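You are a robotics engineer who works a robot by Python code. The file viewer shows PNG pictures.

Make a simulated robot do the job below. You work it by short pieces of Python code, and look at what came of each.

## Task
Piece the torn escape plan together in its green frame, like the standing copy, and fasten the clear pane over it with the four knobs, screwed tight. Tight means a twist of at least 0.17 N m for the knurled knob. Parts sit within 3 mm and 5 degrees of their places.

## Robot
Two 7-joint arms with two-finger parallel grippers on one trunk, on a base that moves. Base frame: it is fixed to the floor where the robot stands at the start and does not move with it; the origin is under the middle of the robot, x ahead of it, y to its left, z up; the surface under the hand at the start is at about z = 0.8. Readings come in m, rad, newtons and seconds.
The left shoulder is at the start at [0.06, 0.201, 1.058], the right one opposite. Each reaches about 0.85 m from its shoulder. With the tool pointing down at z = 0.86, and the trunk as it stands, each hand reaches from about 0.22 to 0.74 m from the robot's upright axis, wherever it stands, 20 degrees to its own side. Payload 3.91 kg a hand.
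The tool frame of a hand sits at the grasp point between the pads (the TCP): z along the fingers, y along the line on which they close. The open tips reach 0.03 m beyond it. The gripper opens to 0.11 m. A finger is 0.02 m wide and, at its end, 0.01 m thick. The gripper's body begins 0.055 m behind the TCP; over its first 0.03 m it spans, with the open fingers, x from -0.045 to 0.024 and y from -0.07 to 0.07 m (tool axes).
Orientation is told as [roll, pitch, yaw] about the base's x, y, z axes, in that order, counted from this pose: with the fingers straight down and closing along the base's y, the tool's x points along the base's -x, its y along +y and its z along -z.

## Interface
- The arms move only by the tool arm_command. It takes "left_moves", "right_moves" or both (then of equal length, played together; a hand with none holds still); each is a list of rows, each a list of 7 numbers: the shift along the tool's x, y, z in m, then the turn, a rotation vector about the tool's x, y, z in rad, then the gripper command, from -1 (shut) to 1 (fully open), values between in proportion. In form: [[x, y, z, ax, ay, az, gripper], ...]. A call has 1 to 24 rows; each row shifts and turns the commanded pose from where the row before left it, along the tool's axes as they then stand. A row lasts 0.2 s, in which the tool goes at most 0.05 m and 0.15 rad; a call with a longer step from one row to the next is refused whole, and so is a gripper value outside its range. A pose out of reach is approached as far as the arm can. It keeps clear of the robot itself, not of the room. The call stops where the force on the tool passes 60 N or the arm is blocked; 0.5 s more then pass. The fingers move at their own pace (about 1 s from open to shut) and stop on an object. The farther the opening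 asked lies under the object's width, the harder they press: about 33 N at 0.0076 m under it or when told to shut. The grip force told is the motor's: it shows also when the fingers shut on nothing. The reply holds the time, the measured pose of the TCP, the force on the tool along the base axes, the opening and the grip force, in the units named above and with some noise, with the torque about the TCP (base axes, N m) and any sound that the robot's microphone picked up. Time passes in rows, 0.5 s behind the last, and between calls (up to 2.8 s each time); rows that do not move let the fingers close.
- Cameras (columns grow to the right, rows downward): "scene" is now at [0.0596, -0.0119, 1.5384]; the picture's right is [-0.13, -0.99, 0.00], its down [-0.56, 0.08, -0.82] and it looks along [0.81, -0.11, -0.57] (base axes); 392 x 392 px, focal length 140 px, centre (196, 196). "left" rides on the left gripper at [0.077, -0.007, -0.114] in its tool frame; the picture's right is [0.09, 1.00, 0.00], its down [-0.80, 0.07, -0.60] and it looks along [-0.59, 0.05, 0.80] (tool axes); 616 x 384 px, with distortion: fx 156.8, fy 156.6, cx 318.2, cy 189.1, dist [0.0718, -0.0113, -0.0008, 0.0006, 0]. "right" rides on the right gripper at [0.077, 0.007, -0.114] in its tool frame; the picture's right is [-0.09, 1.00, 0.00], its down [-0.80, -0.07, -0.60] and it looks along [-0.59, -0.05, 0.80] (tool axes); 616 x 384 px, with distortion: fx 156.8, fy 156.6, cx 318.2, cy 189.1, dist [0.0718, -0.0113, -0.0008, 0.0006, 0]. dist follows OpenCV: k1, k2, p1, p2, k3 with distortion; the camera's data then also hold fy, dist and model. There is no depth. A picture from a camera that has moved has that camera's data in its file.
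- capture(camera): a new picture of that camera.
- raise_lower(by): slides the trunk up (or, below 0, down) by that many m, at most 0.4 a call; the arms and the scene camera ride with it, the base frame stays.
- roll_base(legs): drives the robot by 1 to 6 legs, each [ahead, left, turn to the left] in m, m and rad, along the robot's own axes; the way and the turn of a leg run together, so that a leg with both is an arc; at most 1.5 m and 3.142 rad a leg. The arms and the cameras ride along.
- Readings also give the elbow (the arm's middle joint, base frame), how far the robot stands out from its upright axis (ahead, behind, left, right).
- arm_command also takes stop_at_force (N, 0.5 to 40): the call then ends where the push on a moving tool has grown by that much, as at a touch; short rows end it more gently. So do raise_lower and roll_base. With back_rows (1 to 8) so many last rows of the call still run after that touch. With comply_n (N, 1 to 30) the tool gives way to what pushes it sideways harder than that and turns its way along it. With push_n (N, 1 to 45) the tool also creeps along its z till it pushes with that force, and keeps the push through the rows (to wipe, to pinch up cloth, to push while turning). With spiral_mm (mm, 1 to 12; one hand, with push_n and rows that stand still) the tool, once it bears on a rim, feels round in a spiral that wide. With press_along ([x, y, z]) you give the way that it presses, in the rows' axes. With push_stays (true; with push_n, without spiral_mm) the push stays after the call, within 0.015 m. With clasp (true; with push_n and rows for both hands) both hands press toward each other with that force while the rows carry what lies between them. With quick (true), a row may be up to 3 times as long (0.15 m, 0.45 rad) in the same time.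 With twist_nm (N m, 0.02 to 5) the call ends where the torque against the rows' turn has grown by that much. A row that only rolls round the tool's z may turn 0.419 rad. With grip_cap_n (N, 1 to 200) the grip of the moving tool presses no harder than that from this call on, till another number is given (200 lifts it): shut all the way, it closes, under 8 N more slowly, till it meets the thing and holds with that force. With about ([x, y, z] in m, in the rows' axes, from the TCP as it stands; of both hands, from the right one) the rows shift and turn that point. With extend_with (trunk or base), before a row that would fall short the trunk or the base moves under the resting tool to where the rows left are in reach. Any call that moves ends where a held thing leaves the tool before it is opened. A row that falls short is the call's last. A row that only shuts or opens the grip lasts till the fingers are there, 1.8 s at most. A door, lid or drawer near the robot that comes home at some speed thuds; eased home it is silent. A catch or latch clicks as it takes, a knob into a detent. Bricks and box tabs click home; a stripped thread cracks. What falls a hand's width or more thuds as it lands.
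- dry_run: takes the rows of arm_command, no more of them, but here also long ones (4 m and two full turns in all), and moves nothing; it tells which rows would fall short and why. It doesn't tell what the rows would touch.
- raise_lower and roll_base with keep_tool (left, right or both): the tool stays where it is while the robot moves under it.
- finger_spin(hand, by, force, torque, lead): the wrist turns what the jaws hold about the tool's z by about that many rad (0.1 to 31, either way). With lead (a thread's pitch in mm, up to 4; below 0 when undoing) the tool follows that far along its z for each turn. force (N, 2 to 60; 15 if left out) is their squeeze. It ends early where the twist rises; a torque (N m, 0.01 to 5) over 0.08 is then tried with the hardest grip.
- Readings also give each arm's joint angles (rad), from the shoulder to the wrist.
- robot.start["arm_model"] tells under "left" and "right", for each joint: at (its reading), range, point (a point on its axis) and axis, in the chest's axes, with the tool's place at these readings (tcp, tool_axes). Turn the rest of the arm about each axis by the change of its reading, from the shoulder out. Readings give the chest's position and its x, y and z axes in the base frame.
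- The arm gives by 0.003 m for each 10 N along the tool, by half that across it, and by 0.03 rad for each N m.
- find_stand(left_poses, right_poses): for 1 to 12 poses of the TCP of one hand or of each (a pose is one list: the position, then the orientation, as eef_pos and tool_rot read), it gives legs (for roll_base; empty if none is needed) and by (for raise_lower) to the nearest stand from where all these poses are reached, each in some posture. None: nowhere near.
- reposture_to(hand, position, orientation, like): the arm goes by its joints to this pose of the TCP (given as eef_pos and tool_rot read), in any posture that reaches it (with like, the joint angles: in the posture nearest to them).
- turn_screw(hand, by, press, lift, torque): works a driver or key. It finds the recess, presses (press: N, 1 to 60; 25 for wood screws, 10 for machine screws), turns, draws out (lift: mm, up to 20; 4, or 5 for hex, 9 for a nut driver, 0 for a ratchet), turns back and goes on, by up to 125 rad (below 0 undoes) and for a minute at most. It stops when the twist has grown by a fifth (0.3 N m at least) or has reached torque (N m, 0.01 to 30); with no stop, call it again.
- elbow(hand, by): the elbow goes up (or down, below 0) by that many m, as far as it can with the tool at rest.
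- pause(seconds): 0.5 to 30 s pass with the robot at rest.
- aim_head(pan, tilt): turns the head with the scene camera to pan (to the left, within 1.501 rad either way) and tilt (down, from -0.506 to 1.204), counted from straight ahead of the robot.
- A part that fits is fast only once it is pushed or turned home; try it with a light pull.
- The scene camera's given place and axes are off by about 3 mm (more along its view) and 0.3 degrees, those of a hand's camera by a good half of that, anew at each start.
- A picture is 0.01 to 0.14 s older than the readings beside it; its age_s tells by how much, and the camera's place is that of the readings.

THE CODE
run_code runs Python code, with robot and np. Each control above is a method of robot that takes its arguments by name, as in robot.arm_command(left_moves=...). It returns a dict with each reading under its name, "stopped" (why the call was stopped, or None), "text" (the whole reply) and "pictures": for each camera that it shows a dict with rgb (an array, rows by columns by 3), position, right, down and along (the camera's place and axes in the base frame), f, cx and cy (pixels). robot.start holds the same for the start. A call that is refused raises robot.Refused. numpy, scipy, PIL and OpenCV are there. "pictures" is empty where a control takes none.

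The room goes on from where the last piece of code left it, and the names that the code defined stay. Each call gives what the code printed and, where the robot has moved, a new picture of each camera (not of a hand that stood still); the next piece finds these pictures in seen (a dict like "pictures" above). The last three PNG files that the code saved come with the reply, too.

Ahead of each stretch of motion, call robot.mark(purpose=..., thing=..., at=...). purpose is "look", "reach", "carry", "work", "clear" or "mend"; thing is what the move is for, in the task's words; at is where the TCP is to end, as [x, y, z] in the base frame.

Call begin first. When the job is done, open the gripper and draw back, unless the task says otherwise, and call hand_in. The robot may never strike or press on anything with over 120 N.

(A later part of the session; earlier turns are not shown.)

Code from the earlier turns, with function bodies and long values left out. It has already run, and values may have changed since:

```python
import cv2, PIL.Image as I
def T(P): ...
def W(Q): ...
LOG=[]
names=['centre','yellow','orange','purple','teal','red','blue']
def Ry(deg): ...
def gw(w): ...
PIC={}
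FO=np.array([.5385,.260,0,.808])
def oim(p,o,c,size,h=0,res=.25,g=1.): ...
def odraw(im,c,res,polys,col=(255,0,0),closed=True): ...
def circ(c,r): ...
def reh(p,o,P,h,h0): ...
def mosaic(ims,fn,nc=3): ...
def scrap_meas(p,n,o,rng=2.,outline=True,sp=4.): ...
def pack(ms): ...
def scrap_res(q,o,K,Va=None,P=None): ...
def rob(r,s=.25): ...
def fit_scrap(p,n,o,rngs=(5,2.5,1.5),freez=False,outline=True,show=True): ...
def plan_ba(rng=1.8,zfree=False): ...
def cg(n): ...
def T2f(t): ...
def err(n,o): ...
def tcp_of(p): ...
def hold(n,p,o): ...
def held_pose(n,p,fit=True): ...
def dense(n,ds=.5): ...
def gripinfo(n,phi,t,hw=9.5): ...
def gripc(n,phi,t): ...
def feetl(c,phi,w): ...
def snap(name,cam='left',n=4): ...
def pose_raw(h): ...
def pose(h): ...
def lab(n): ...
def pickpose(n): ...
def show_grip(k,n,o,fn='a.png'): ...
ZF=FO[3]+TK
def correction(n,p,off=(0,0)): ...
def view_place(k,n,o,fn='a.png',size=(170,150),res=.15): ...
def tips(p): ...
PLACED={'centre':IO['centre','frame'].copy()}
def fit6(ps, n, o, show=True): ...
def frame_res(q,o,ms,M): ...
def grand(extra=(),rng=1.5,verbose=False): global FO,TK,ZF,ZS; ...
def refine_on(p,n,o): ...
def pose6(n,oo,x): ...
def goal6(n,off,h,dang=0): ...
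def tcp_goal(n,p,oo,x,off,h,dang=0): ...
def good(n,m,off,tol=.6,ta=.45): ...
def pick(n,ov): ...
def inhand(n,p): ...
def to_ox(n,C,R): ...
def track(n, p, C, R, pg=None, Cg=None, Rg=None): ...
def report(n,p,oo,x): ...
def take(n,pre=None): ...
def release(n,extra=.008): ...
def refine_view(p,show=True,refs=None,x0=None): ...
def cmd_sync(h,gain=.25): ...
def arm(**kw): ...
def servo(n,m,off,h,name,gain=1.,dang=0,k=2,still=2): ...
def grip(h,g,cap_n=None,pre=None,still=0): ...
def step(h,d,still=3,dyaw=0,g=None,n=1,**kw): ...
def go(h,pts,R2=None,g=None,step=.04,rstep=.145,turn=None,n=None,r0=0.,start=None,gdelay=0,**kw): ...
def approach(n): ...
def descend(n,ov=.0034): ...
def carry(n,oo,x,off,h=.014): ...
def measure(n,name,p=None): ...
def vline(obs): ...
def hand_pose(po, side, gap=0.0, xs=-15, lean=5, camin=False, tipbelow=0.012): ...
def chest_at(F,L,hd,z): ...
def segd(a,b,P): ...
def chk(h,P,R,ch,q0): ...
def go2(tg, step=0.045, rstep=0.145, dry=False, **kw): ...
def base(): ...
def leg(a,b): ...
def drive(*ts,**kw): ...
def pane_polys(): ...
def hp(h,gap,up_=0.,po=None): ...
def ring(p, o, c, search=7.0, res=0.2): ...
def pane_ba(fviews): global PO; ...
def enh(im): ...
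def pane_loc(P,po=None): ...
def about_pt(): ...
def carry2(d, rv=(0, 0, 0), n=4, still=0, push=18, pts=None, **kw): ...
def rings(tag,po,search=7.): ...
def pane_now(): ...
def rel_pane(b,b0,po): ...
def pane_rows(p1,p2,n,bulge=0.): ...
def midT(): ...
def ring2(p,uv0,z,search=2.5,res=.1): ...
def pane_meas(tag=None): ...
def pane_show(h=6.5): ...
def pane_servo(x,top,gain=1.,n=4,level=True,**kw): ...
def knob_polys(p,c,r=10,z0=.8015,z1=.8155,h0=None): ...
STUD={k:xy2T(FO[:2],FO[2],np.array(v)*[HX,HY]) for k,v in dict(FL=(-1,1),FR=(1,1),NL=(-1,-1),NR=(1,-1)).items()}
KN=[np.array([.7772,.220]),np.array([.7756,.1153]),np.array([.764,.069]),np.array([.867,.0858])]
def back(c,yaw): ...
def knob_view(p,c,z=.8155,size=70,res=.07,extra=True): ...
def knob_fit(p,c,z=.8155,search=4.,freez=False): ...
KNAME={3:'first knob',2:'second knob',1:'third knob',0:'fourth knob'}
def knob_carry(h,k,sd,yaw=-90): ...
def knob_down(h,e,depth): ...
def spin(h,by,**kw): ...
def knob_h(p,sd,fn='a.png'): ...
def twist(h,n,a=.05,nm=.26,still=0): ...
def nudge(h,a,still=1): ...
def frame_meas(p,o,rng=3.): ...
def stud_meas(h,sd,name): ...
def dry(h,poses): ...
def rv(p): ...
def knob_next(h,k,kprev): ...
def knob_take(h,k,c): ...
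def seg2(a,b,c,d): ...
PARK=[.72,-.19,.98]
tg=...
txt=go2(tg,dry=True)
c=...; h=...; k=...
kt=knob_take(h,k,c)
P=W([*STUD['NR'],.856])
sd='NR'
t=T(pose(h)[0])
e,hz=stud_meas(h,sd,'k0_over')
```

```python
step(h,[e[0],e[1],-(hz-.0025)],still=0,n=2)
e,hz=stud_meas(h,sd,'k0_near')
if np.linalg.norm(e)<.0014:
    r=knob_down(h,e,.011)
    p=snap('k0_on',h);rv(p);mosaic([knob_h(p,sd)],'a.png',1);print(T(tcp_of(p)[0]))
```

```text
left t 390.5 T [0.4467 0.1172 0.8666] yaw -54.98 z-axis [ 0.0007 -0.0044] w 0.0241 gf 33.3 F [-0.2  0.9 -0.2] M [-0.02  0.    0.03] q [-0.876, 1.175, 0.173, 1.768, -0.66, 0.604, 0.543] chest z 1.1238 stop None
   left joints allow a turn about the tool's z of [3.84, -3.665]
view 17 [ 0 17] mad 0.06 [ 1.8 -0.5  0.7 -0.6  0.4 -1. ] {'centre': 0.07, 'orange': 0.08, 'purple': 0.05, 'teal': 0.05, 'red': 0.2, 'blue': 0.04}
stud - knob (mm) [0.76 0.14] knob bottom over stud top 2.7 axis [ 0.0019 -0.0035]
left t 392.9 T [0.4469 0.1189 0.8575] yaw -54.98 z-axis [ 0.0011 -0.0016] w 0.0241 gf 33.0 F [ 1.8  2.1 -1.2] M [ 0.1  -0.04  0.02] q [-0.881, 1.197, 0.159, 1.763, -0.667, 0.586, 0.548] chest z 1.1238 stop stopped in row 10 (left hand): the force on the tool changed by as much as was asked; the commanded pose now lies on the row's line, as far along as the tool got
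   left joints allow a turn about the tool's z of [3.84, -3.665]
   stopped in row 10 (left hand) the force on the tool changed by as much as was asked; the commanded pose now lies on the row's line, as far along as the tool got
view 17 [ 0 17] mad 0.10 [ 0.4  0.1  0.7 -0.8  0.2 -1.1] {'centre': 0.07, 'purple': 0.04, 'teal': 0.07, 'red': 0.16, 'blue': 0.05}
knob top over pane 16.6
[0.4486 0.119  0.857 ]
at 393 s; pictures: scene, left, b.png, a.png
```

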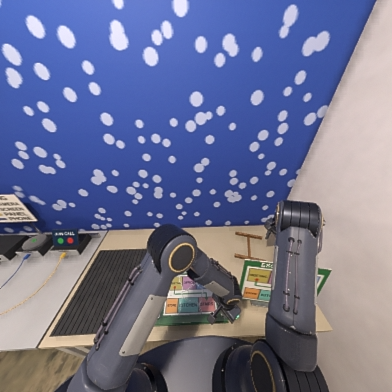

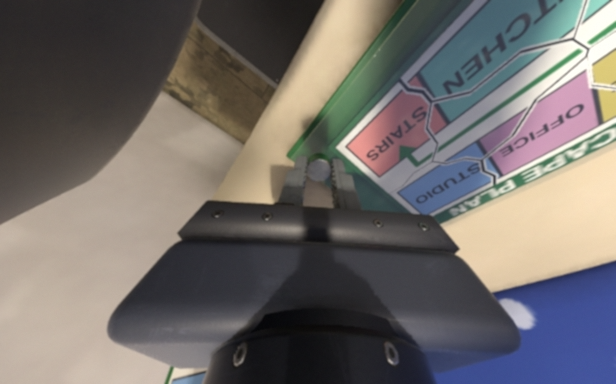

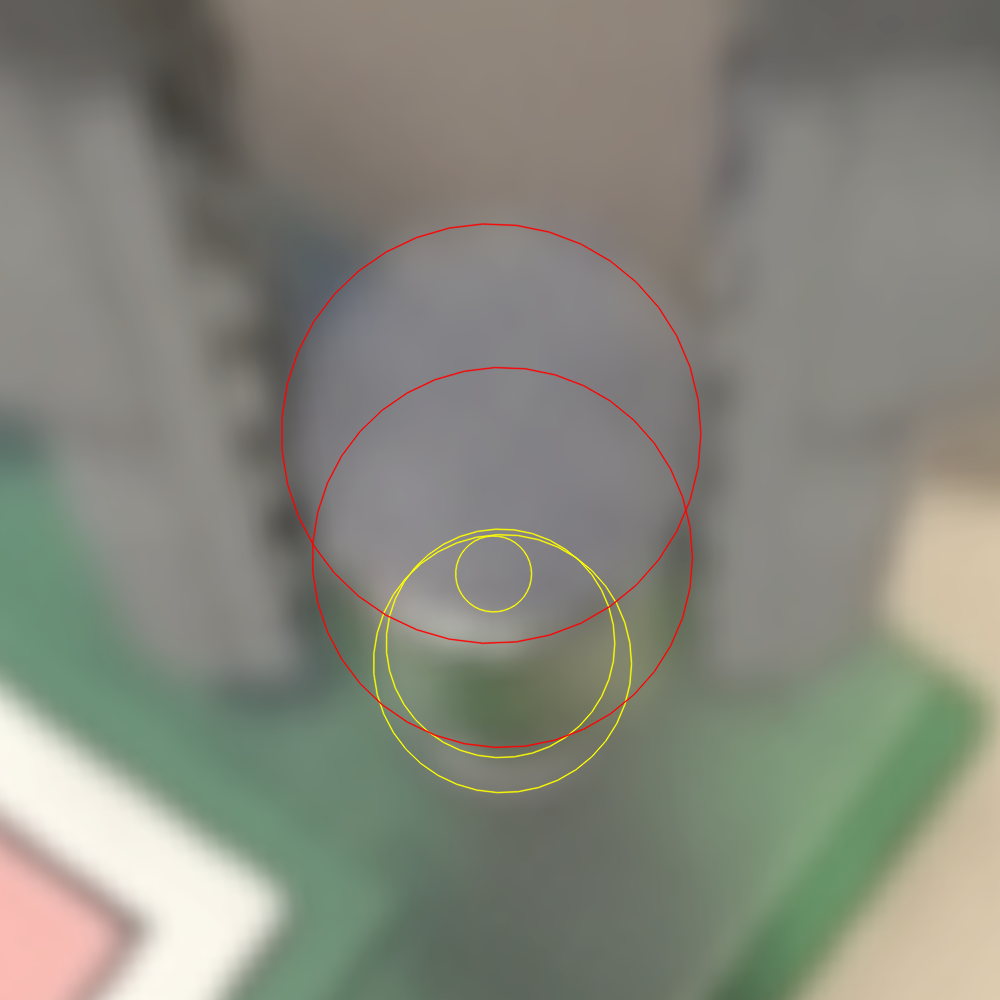

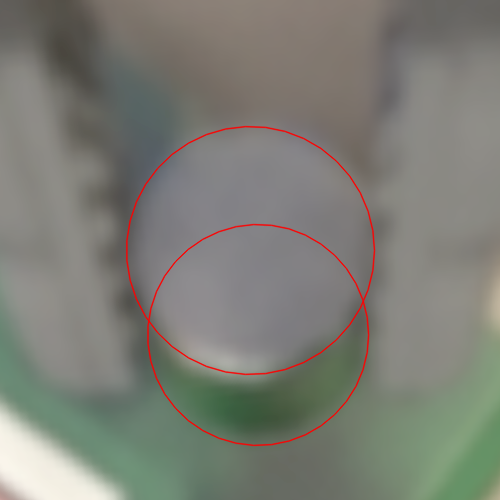

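```python
robot.mark(purpose='work',thing=KNAME[k],at=W([*STUD[sd],.855]).tolist())
r=step(h,[.0003,.0003,-.0008],still=0)
r=spin(h,20.5,lead=.8,torque=.24,force=30)
print(r['text'][-200:])
p=snap('k0_s1',h);rv(p);mosaic([knob_h(p,sd)],'a.png',1);print(T(tcp_of(p)[0]))
```

```text
left t 393.3 T [0.4468 0.119  0.8575] yaw -54.98 z-axis [ 0.0011 -0.0016] w 0.0241 gf 32.9 F [1.8 0.7 2.5] M [ 0.08 -0.06  0.01] q [-0.881, 1.197, 0.159, 1.763, -0.667, 0.585, 0.548] chest z 1.1238 stop None
   left joints allow a turn about the tool's z of [3.84, -3.665]
left t 440.4 T [0.4482 0.1191 0.8554] yaw -96.64 z-axis [0.0057 0.0144] w 0.0375 gf 0.1 F [-0.1  0.3  0.7] M [0.02 0.03 0.03] q [-0.918, 1.199, 0.12, 1.756, -0.607, 0.583, -0.22] chest z 1.1238 stop the twist at the wrist rose to the torque asked for
   left_mean force [0.02, -0.12, -0.68]
   right_mean force [-0.17, -0.04, -0.15]
   fingers rolled 19.268
   strokes 9
0.9411, -0.338, -0.002], [0.338, 0.9411, 0.0016], [0.0013, -0.0022, 1.0]]
head pan, tilt: [-0.133, 0.604]
fingers rolled: 19.268
strokes: 9
stopped: the twist at the wrist rose to the torque asked for
view 30 [30] mad 0.19 [ 0.7  0.3 -0.8 -0.3  1.8 -0.9] {'centre': 0.11, 'red': 0.13, 'blue': 0.12}
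knob top over pane 13.8
[0.4491 0.1195 0.8555]
at 440 s; pictures: scene, left, a.png
```

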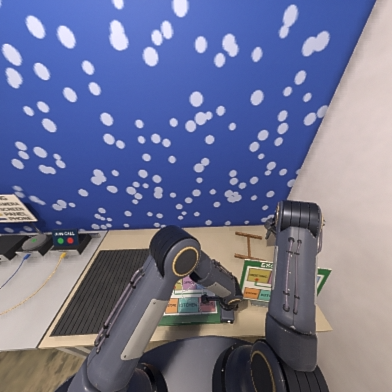

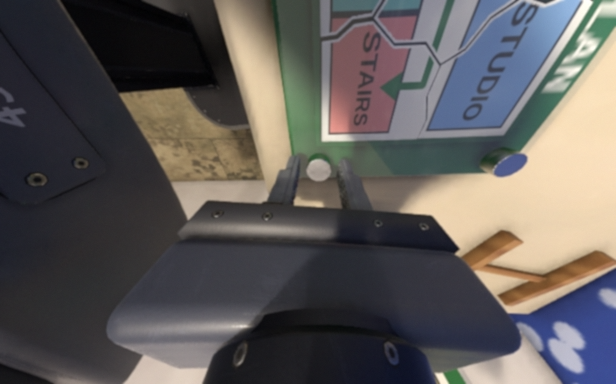

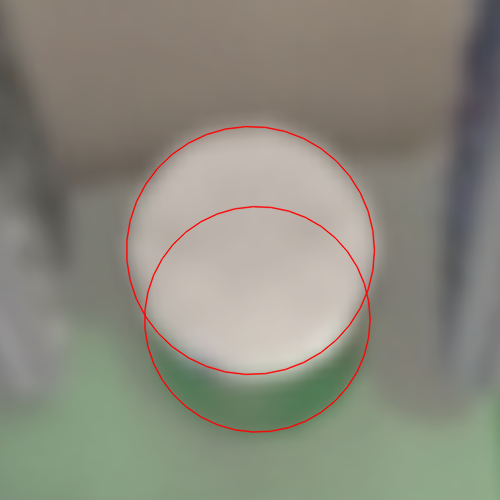

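```python
r=grip(h,-1,200)
ms_=[]
for i in range(6):
    ms_.append(nudge(h,.016))
    if max(ms_)>=.26 or sum(m_>=.21 for m_ in ms_)>=2:break
```

```text
left t 441.2 T [0.4467 0.1184 0.8555] yaw -96.64 z-axis [0.0037 0.0147] w 0.0238 gf 33.2 F [ 0.8  1.  -0.3] M [-0.06  0.01 -0.05] q [-0.918, 1.203, 0.122, 1.751, -0.607, 0.585, -0.222] chest z 1.1238 stop None
   left_mean force [0.34, -0.3, 0.06]
   right_mean force [0.14, 0.03, 0.09]
   left joints allow a turn about the tool's z of [3.142, -4.363]
yaw -96.87 M [-0.08 -0.08  0.29] F [-0.2 -1.5  0.6] w 0.0238 q7 -0.222 None {}
at 442 s; pictures: scene, left
```

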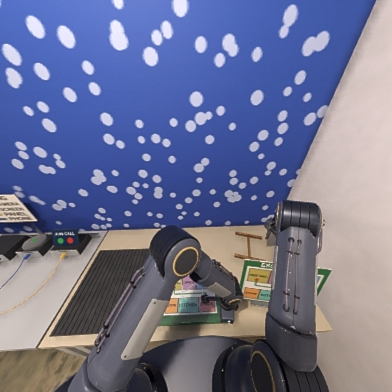

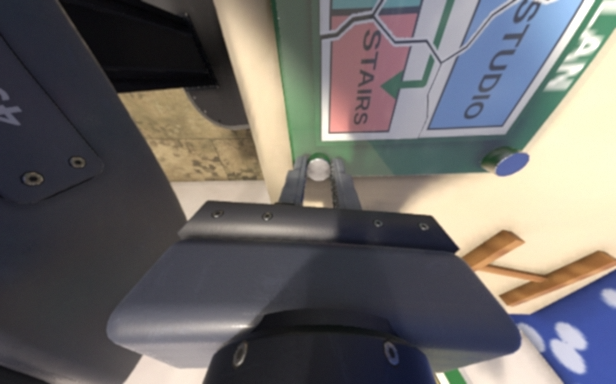

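```python
t=T(pose_raw(h)[0]);END=[.53,.335,1.06]
robot.mark(purpose='clear',thing=KNAME[k],at=W(END).tolist())
grip(h,gw(.04))
r=go(h,[W([*t[:2],.91]),W(END)],Ry(-95),g=gw(.06),r0=.2,gdelay=2)
p=snap('final',h,8);rv(p)
for k_ in names:
    o=fit_scrap(p,k_,np.r_[PLACED[k_][:3],ZF],(2.5,),outline=False);print(k_,err(k_,o))
I.fromarray(oim(p,FO,[0,0],(380,270),0,.22,1.)).save('a.png')
ims=[]
for sd_ in ('FL','FR','NL','NR'):
    o=np.array([*STUD[sd_],0,FO[3]+.0095+.014]);ims.append(odraw(oim(p,o,[0,0],(50,50),0,.1,.9),[0,0],.1,[circ([0,0],12.4),reh(p,o,circ([0,0],12.4),-14,0)]))
mosaic(ims,'b.png',4)
```

```text
left t 442.5 T [0.4466 0.1188 0.8559] yaw -97.27 z-axis [0.0041 0.0166] w 0.0397 gf 0.0 F [-1.2 -0.3  1.1] M [0.03 0.01 0.03] q [-0.915, 1.201, 0.124, 1.751, -0.609, 0.588, -0.23] chest z 1.1238 stop None
   left_mean force [-0.57, -0.75, -0.77]
   right_mean force [0.09, 0.15, -0.01]
   left joints allow a turn about the tool's z of [3.142, -4.363]
left t 445.7 T [0.5293 0.3354 1.0592] yaw -95.26 z-axis [ 0.0049 -0.0015] w 0.0597 gf 0.1 F [-0.6 -1.1 -1.1] M [ 0.04 -0.02  0.01] q [-0.377, 0.431, 0.229, 1.963, -0.461, 1.005, -0.857] chest z 1.1231 stop None
   left joints allow a turn about the tool's z of [2.793, -5.236]
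view 36 [36] mad 0.15 [ 1.7  0.6 -0.3 -0.6  3.  -2.1] {'centre': 0.18, 'yellow': 0.15, 'orange': 0.15, 'purple': 0.17, 'teal': 0.1, 'red': 0.22, 'blue': 0.41}
centre [ 0.5376  0.2602 -0.9572  0.8155] 59 mad 0.12
centre (array([ 0.1442, -0.2693]), np.float64(-0.610872958792612))
yellow [ 0.5379  0.2601 -0.5622  0.8155] 41 mad 0.04
yellow (array([0.4679, 0.5274]), np.float64(-0.21592047160382322))
orange [ 0.5378  0.2602 -0.6062  0.8155] 57 mad 0.08
orange (array([0.0274, 0.491 ]), np.float64(-0.259938611415123))
purple [ 0.5381  0.2618 -1.1866  0.8155] 32 mad 0.06
purple (array([-0.5947,  0.5679]), np.float64(-0.8403042806123437))
teal [ 0.5368  0.2608 -1.1107  0.8155] 13 mad 0.04
teal (array([-1.1811, -0.7584]), np.float64(-0.7643660553823679))
red [ 0.5389  0.2605 -1.4397  0.8155] 27 mad 0.10
red (array([-0.9513, -0.3545]), np.float64(-1.0933597868024378))
blue [ 0.5399  0.2627 -2.7286  0.8155] 18 mad 0.03
blue (array([-0.4524, -1.1577]), np.float64(-2.3822911382489167))
at 446 s; pictures: scene, left, a.png, b.png
```

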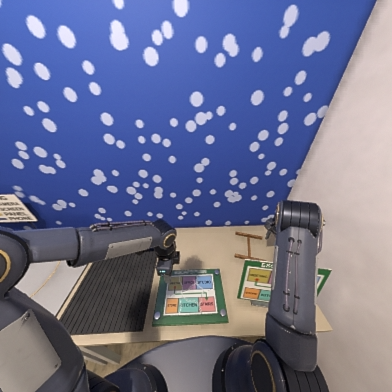

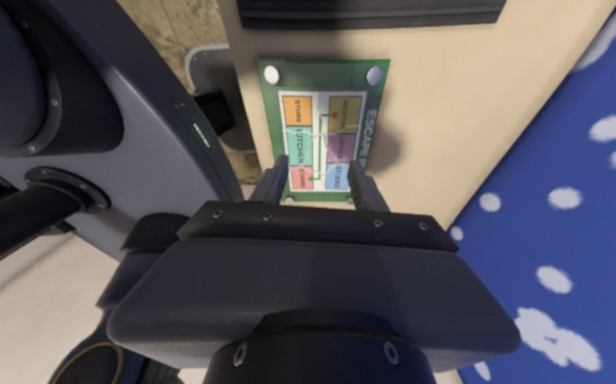

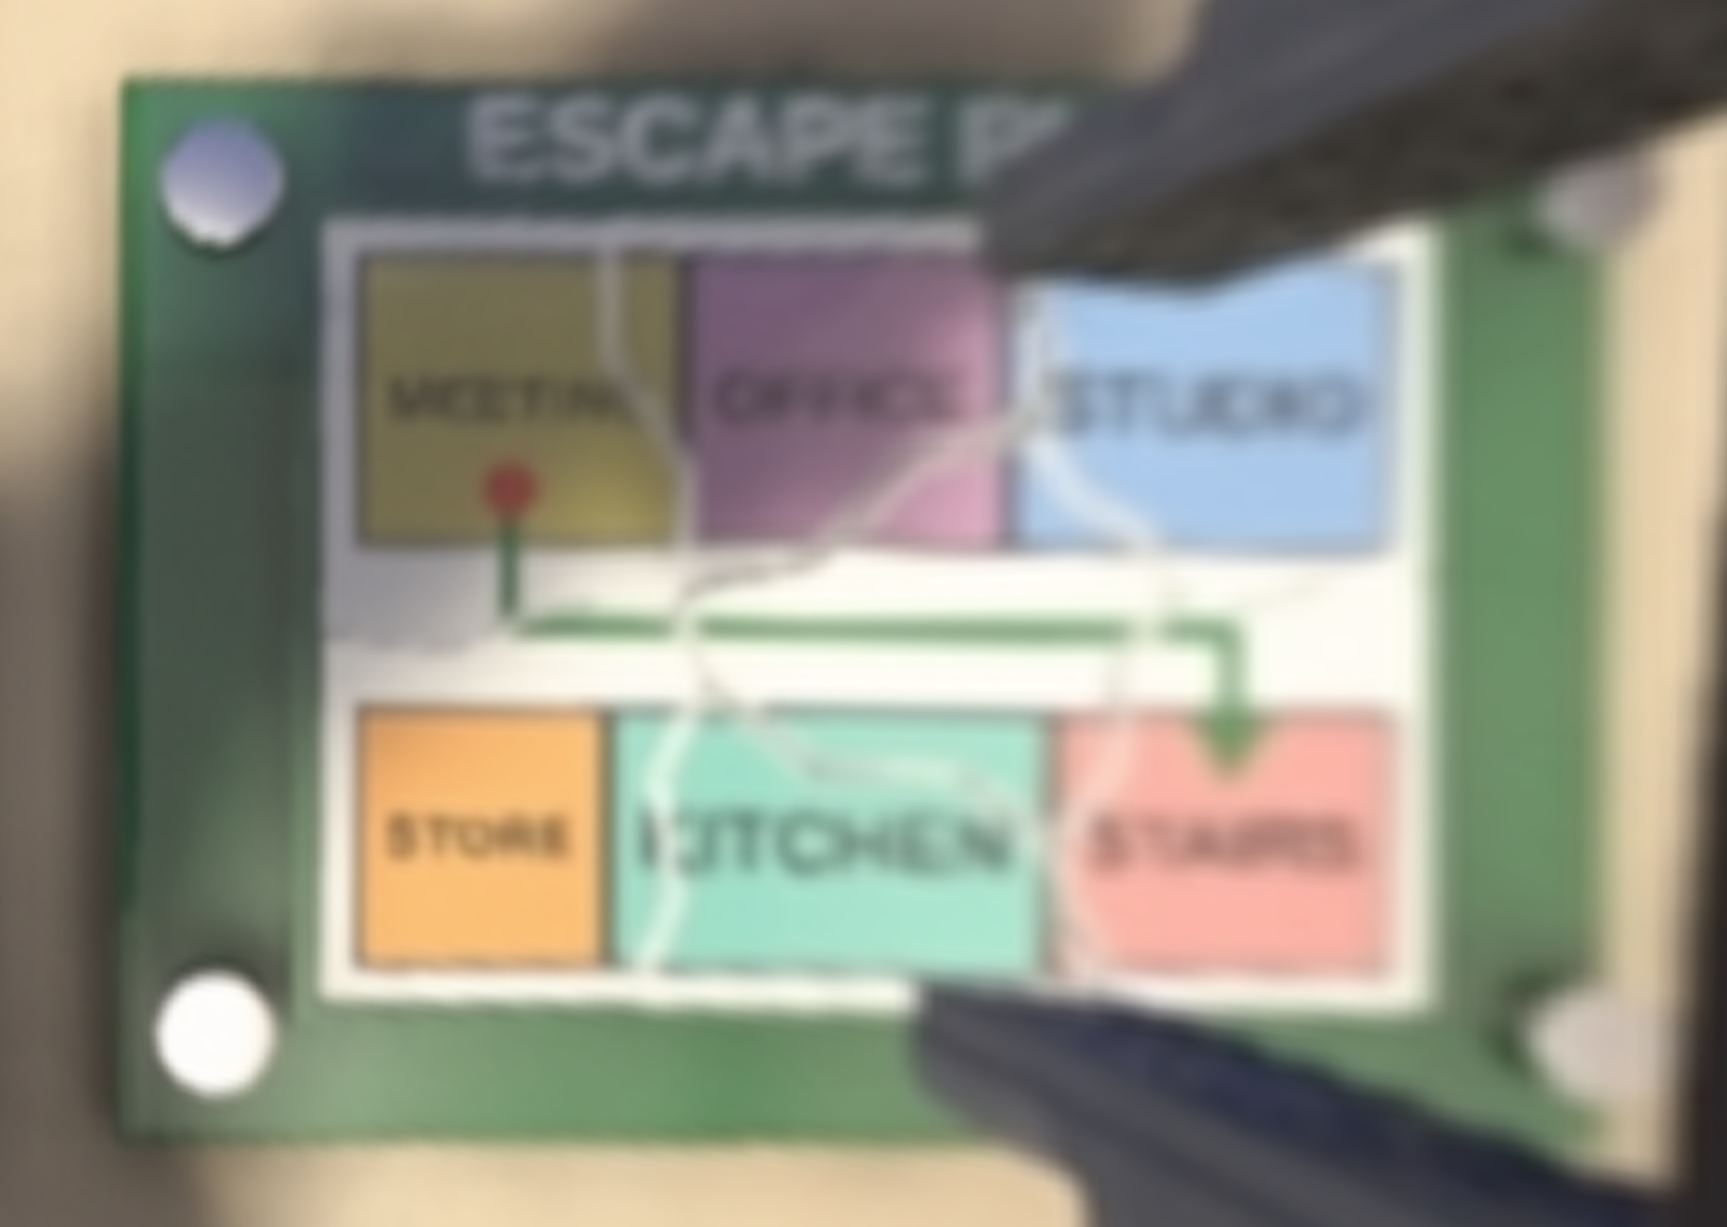

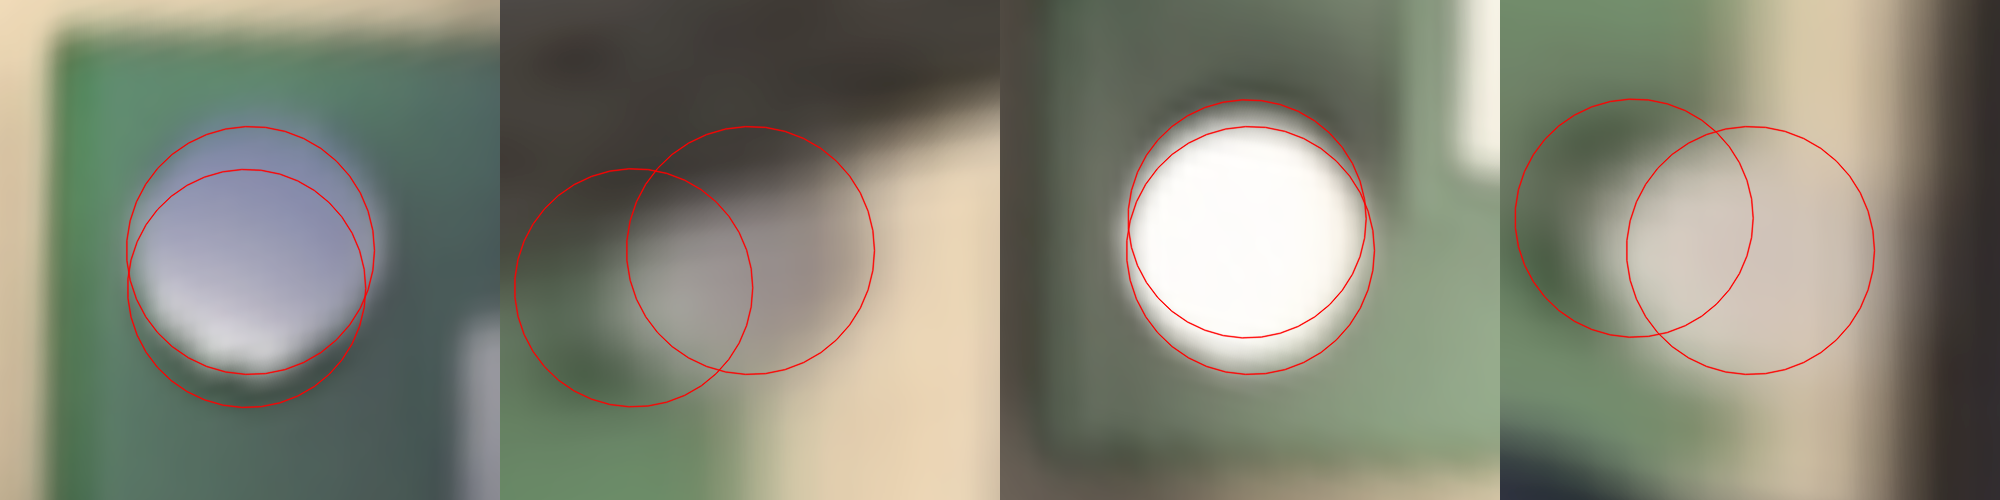

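```python
for nm_,ks in (('k0_s1',('blue','red')),('k0_on',('blue','red','teal','purple','centre'))):
    for k_ in ks:
        o=fit_scrap(PIC[nm_],k_,np.r_[PLACED[k_][:3],ZF],(2.5,),outline=False);print('   ',nm_,k_,err(k_,o))
print([(l['clock'],k_,l[k_]) for l in LOG for k_ in l if 'sound' in k_.lower() or 'heard' in k_.lower()])
print(max(np.linalg.norm(l[h_+'_contact_force']) for l in LOG for h_ in('left','right') if h_+'_contact_force' in l))
ims=np.mean([robot.capture(camera='scene')['pictures']['scene']['rgb'].astype(float) for i in range(6)],0).astype(np.uint8)
I.fromarray(ims[205:350,30:350]).resize((1920,870),I.BICUBIC).save('a.png')
```

```text
blue [ 0.5387  0.2603 -1.0291  0.8155] 39 mad 0.03
    k0_s1 blue (array([0.6148, 0.0751]), np.float64(-0.6827689658065026))
red [ 0.5388  0.2597 -1.071   0.8155] 39 mad 0.04
    k0_s1 red (array([0.1691, 0.1113]), np.float64(-0.7246587990403555))
blue [ 0.5386  0.2602 -1.1381  0.8155] 27 mad 0.02
    k0_on blue (array([ 0.8762, -0.187 ]), np.float64(-0.7917542313219599))
red [ 0.5382  0.2596 -0.8343  0.8155] 39 mad 0.03
    k0_on red (array([ 0.4209, -0.1777]), np.float64(-0.48803766970459606))
teal [ 0.5372  0.2606 -0.9269  0.8155] 11 mad 0.01
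    k0_on teal (array([-0.8264, -0.4092]), np.float64(-0.5805479377701488))
purple [ 0.5387  0.2611 -0.5698  0.8155] 34 mad 0.03
    k0_on purple (array([-0.4837,  1.096 ]), np.float64(-0.22353624425963403))
centre [ 0.5378  0.2601 -0.9159  0.8155] 59 mad 0.04
    k0_on centre (array([0.2346, 0.014 ]), np.float64(-0.569597004290074))
[]
20.55504804178283
at 446 s; pictures: a.png
```

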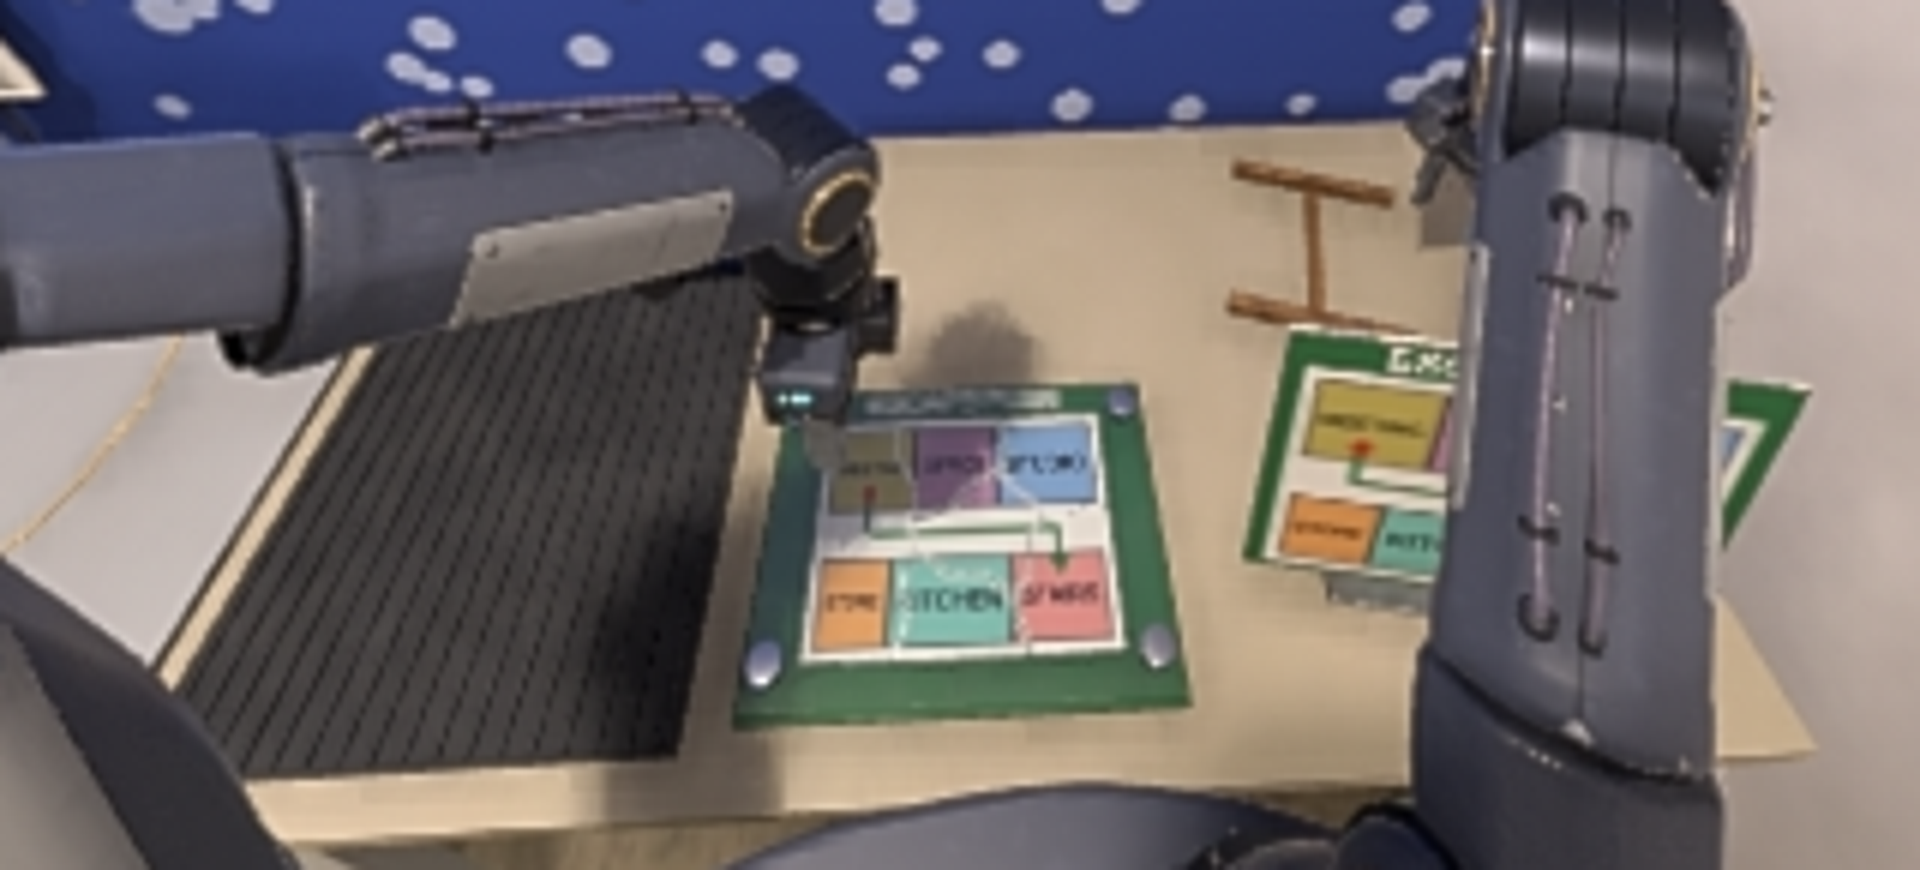

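Request:
hand_in()

```text
Handed in.
```

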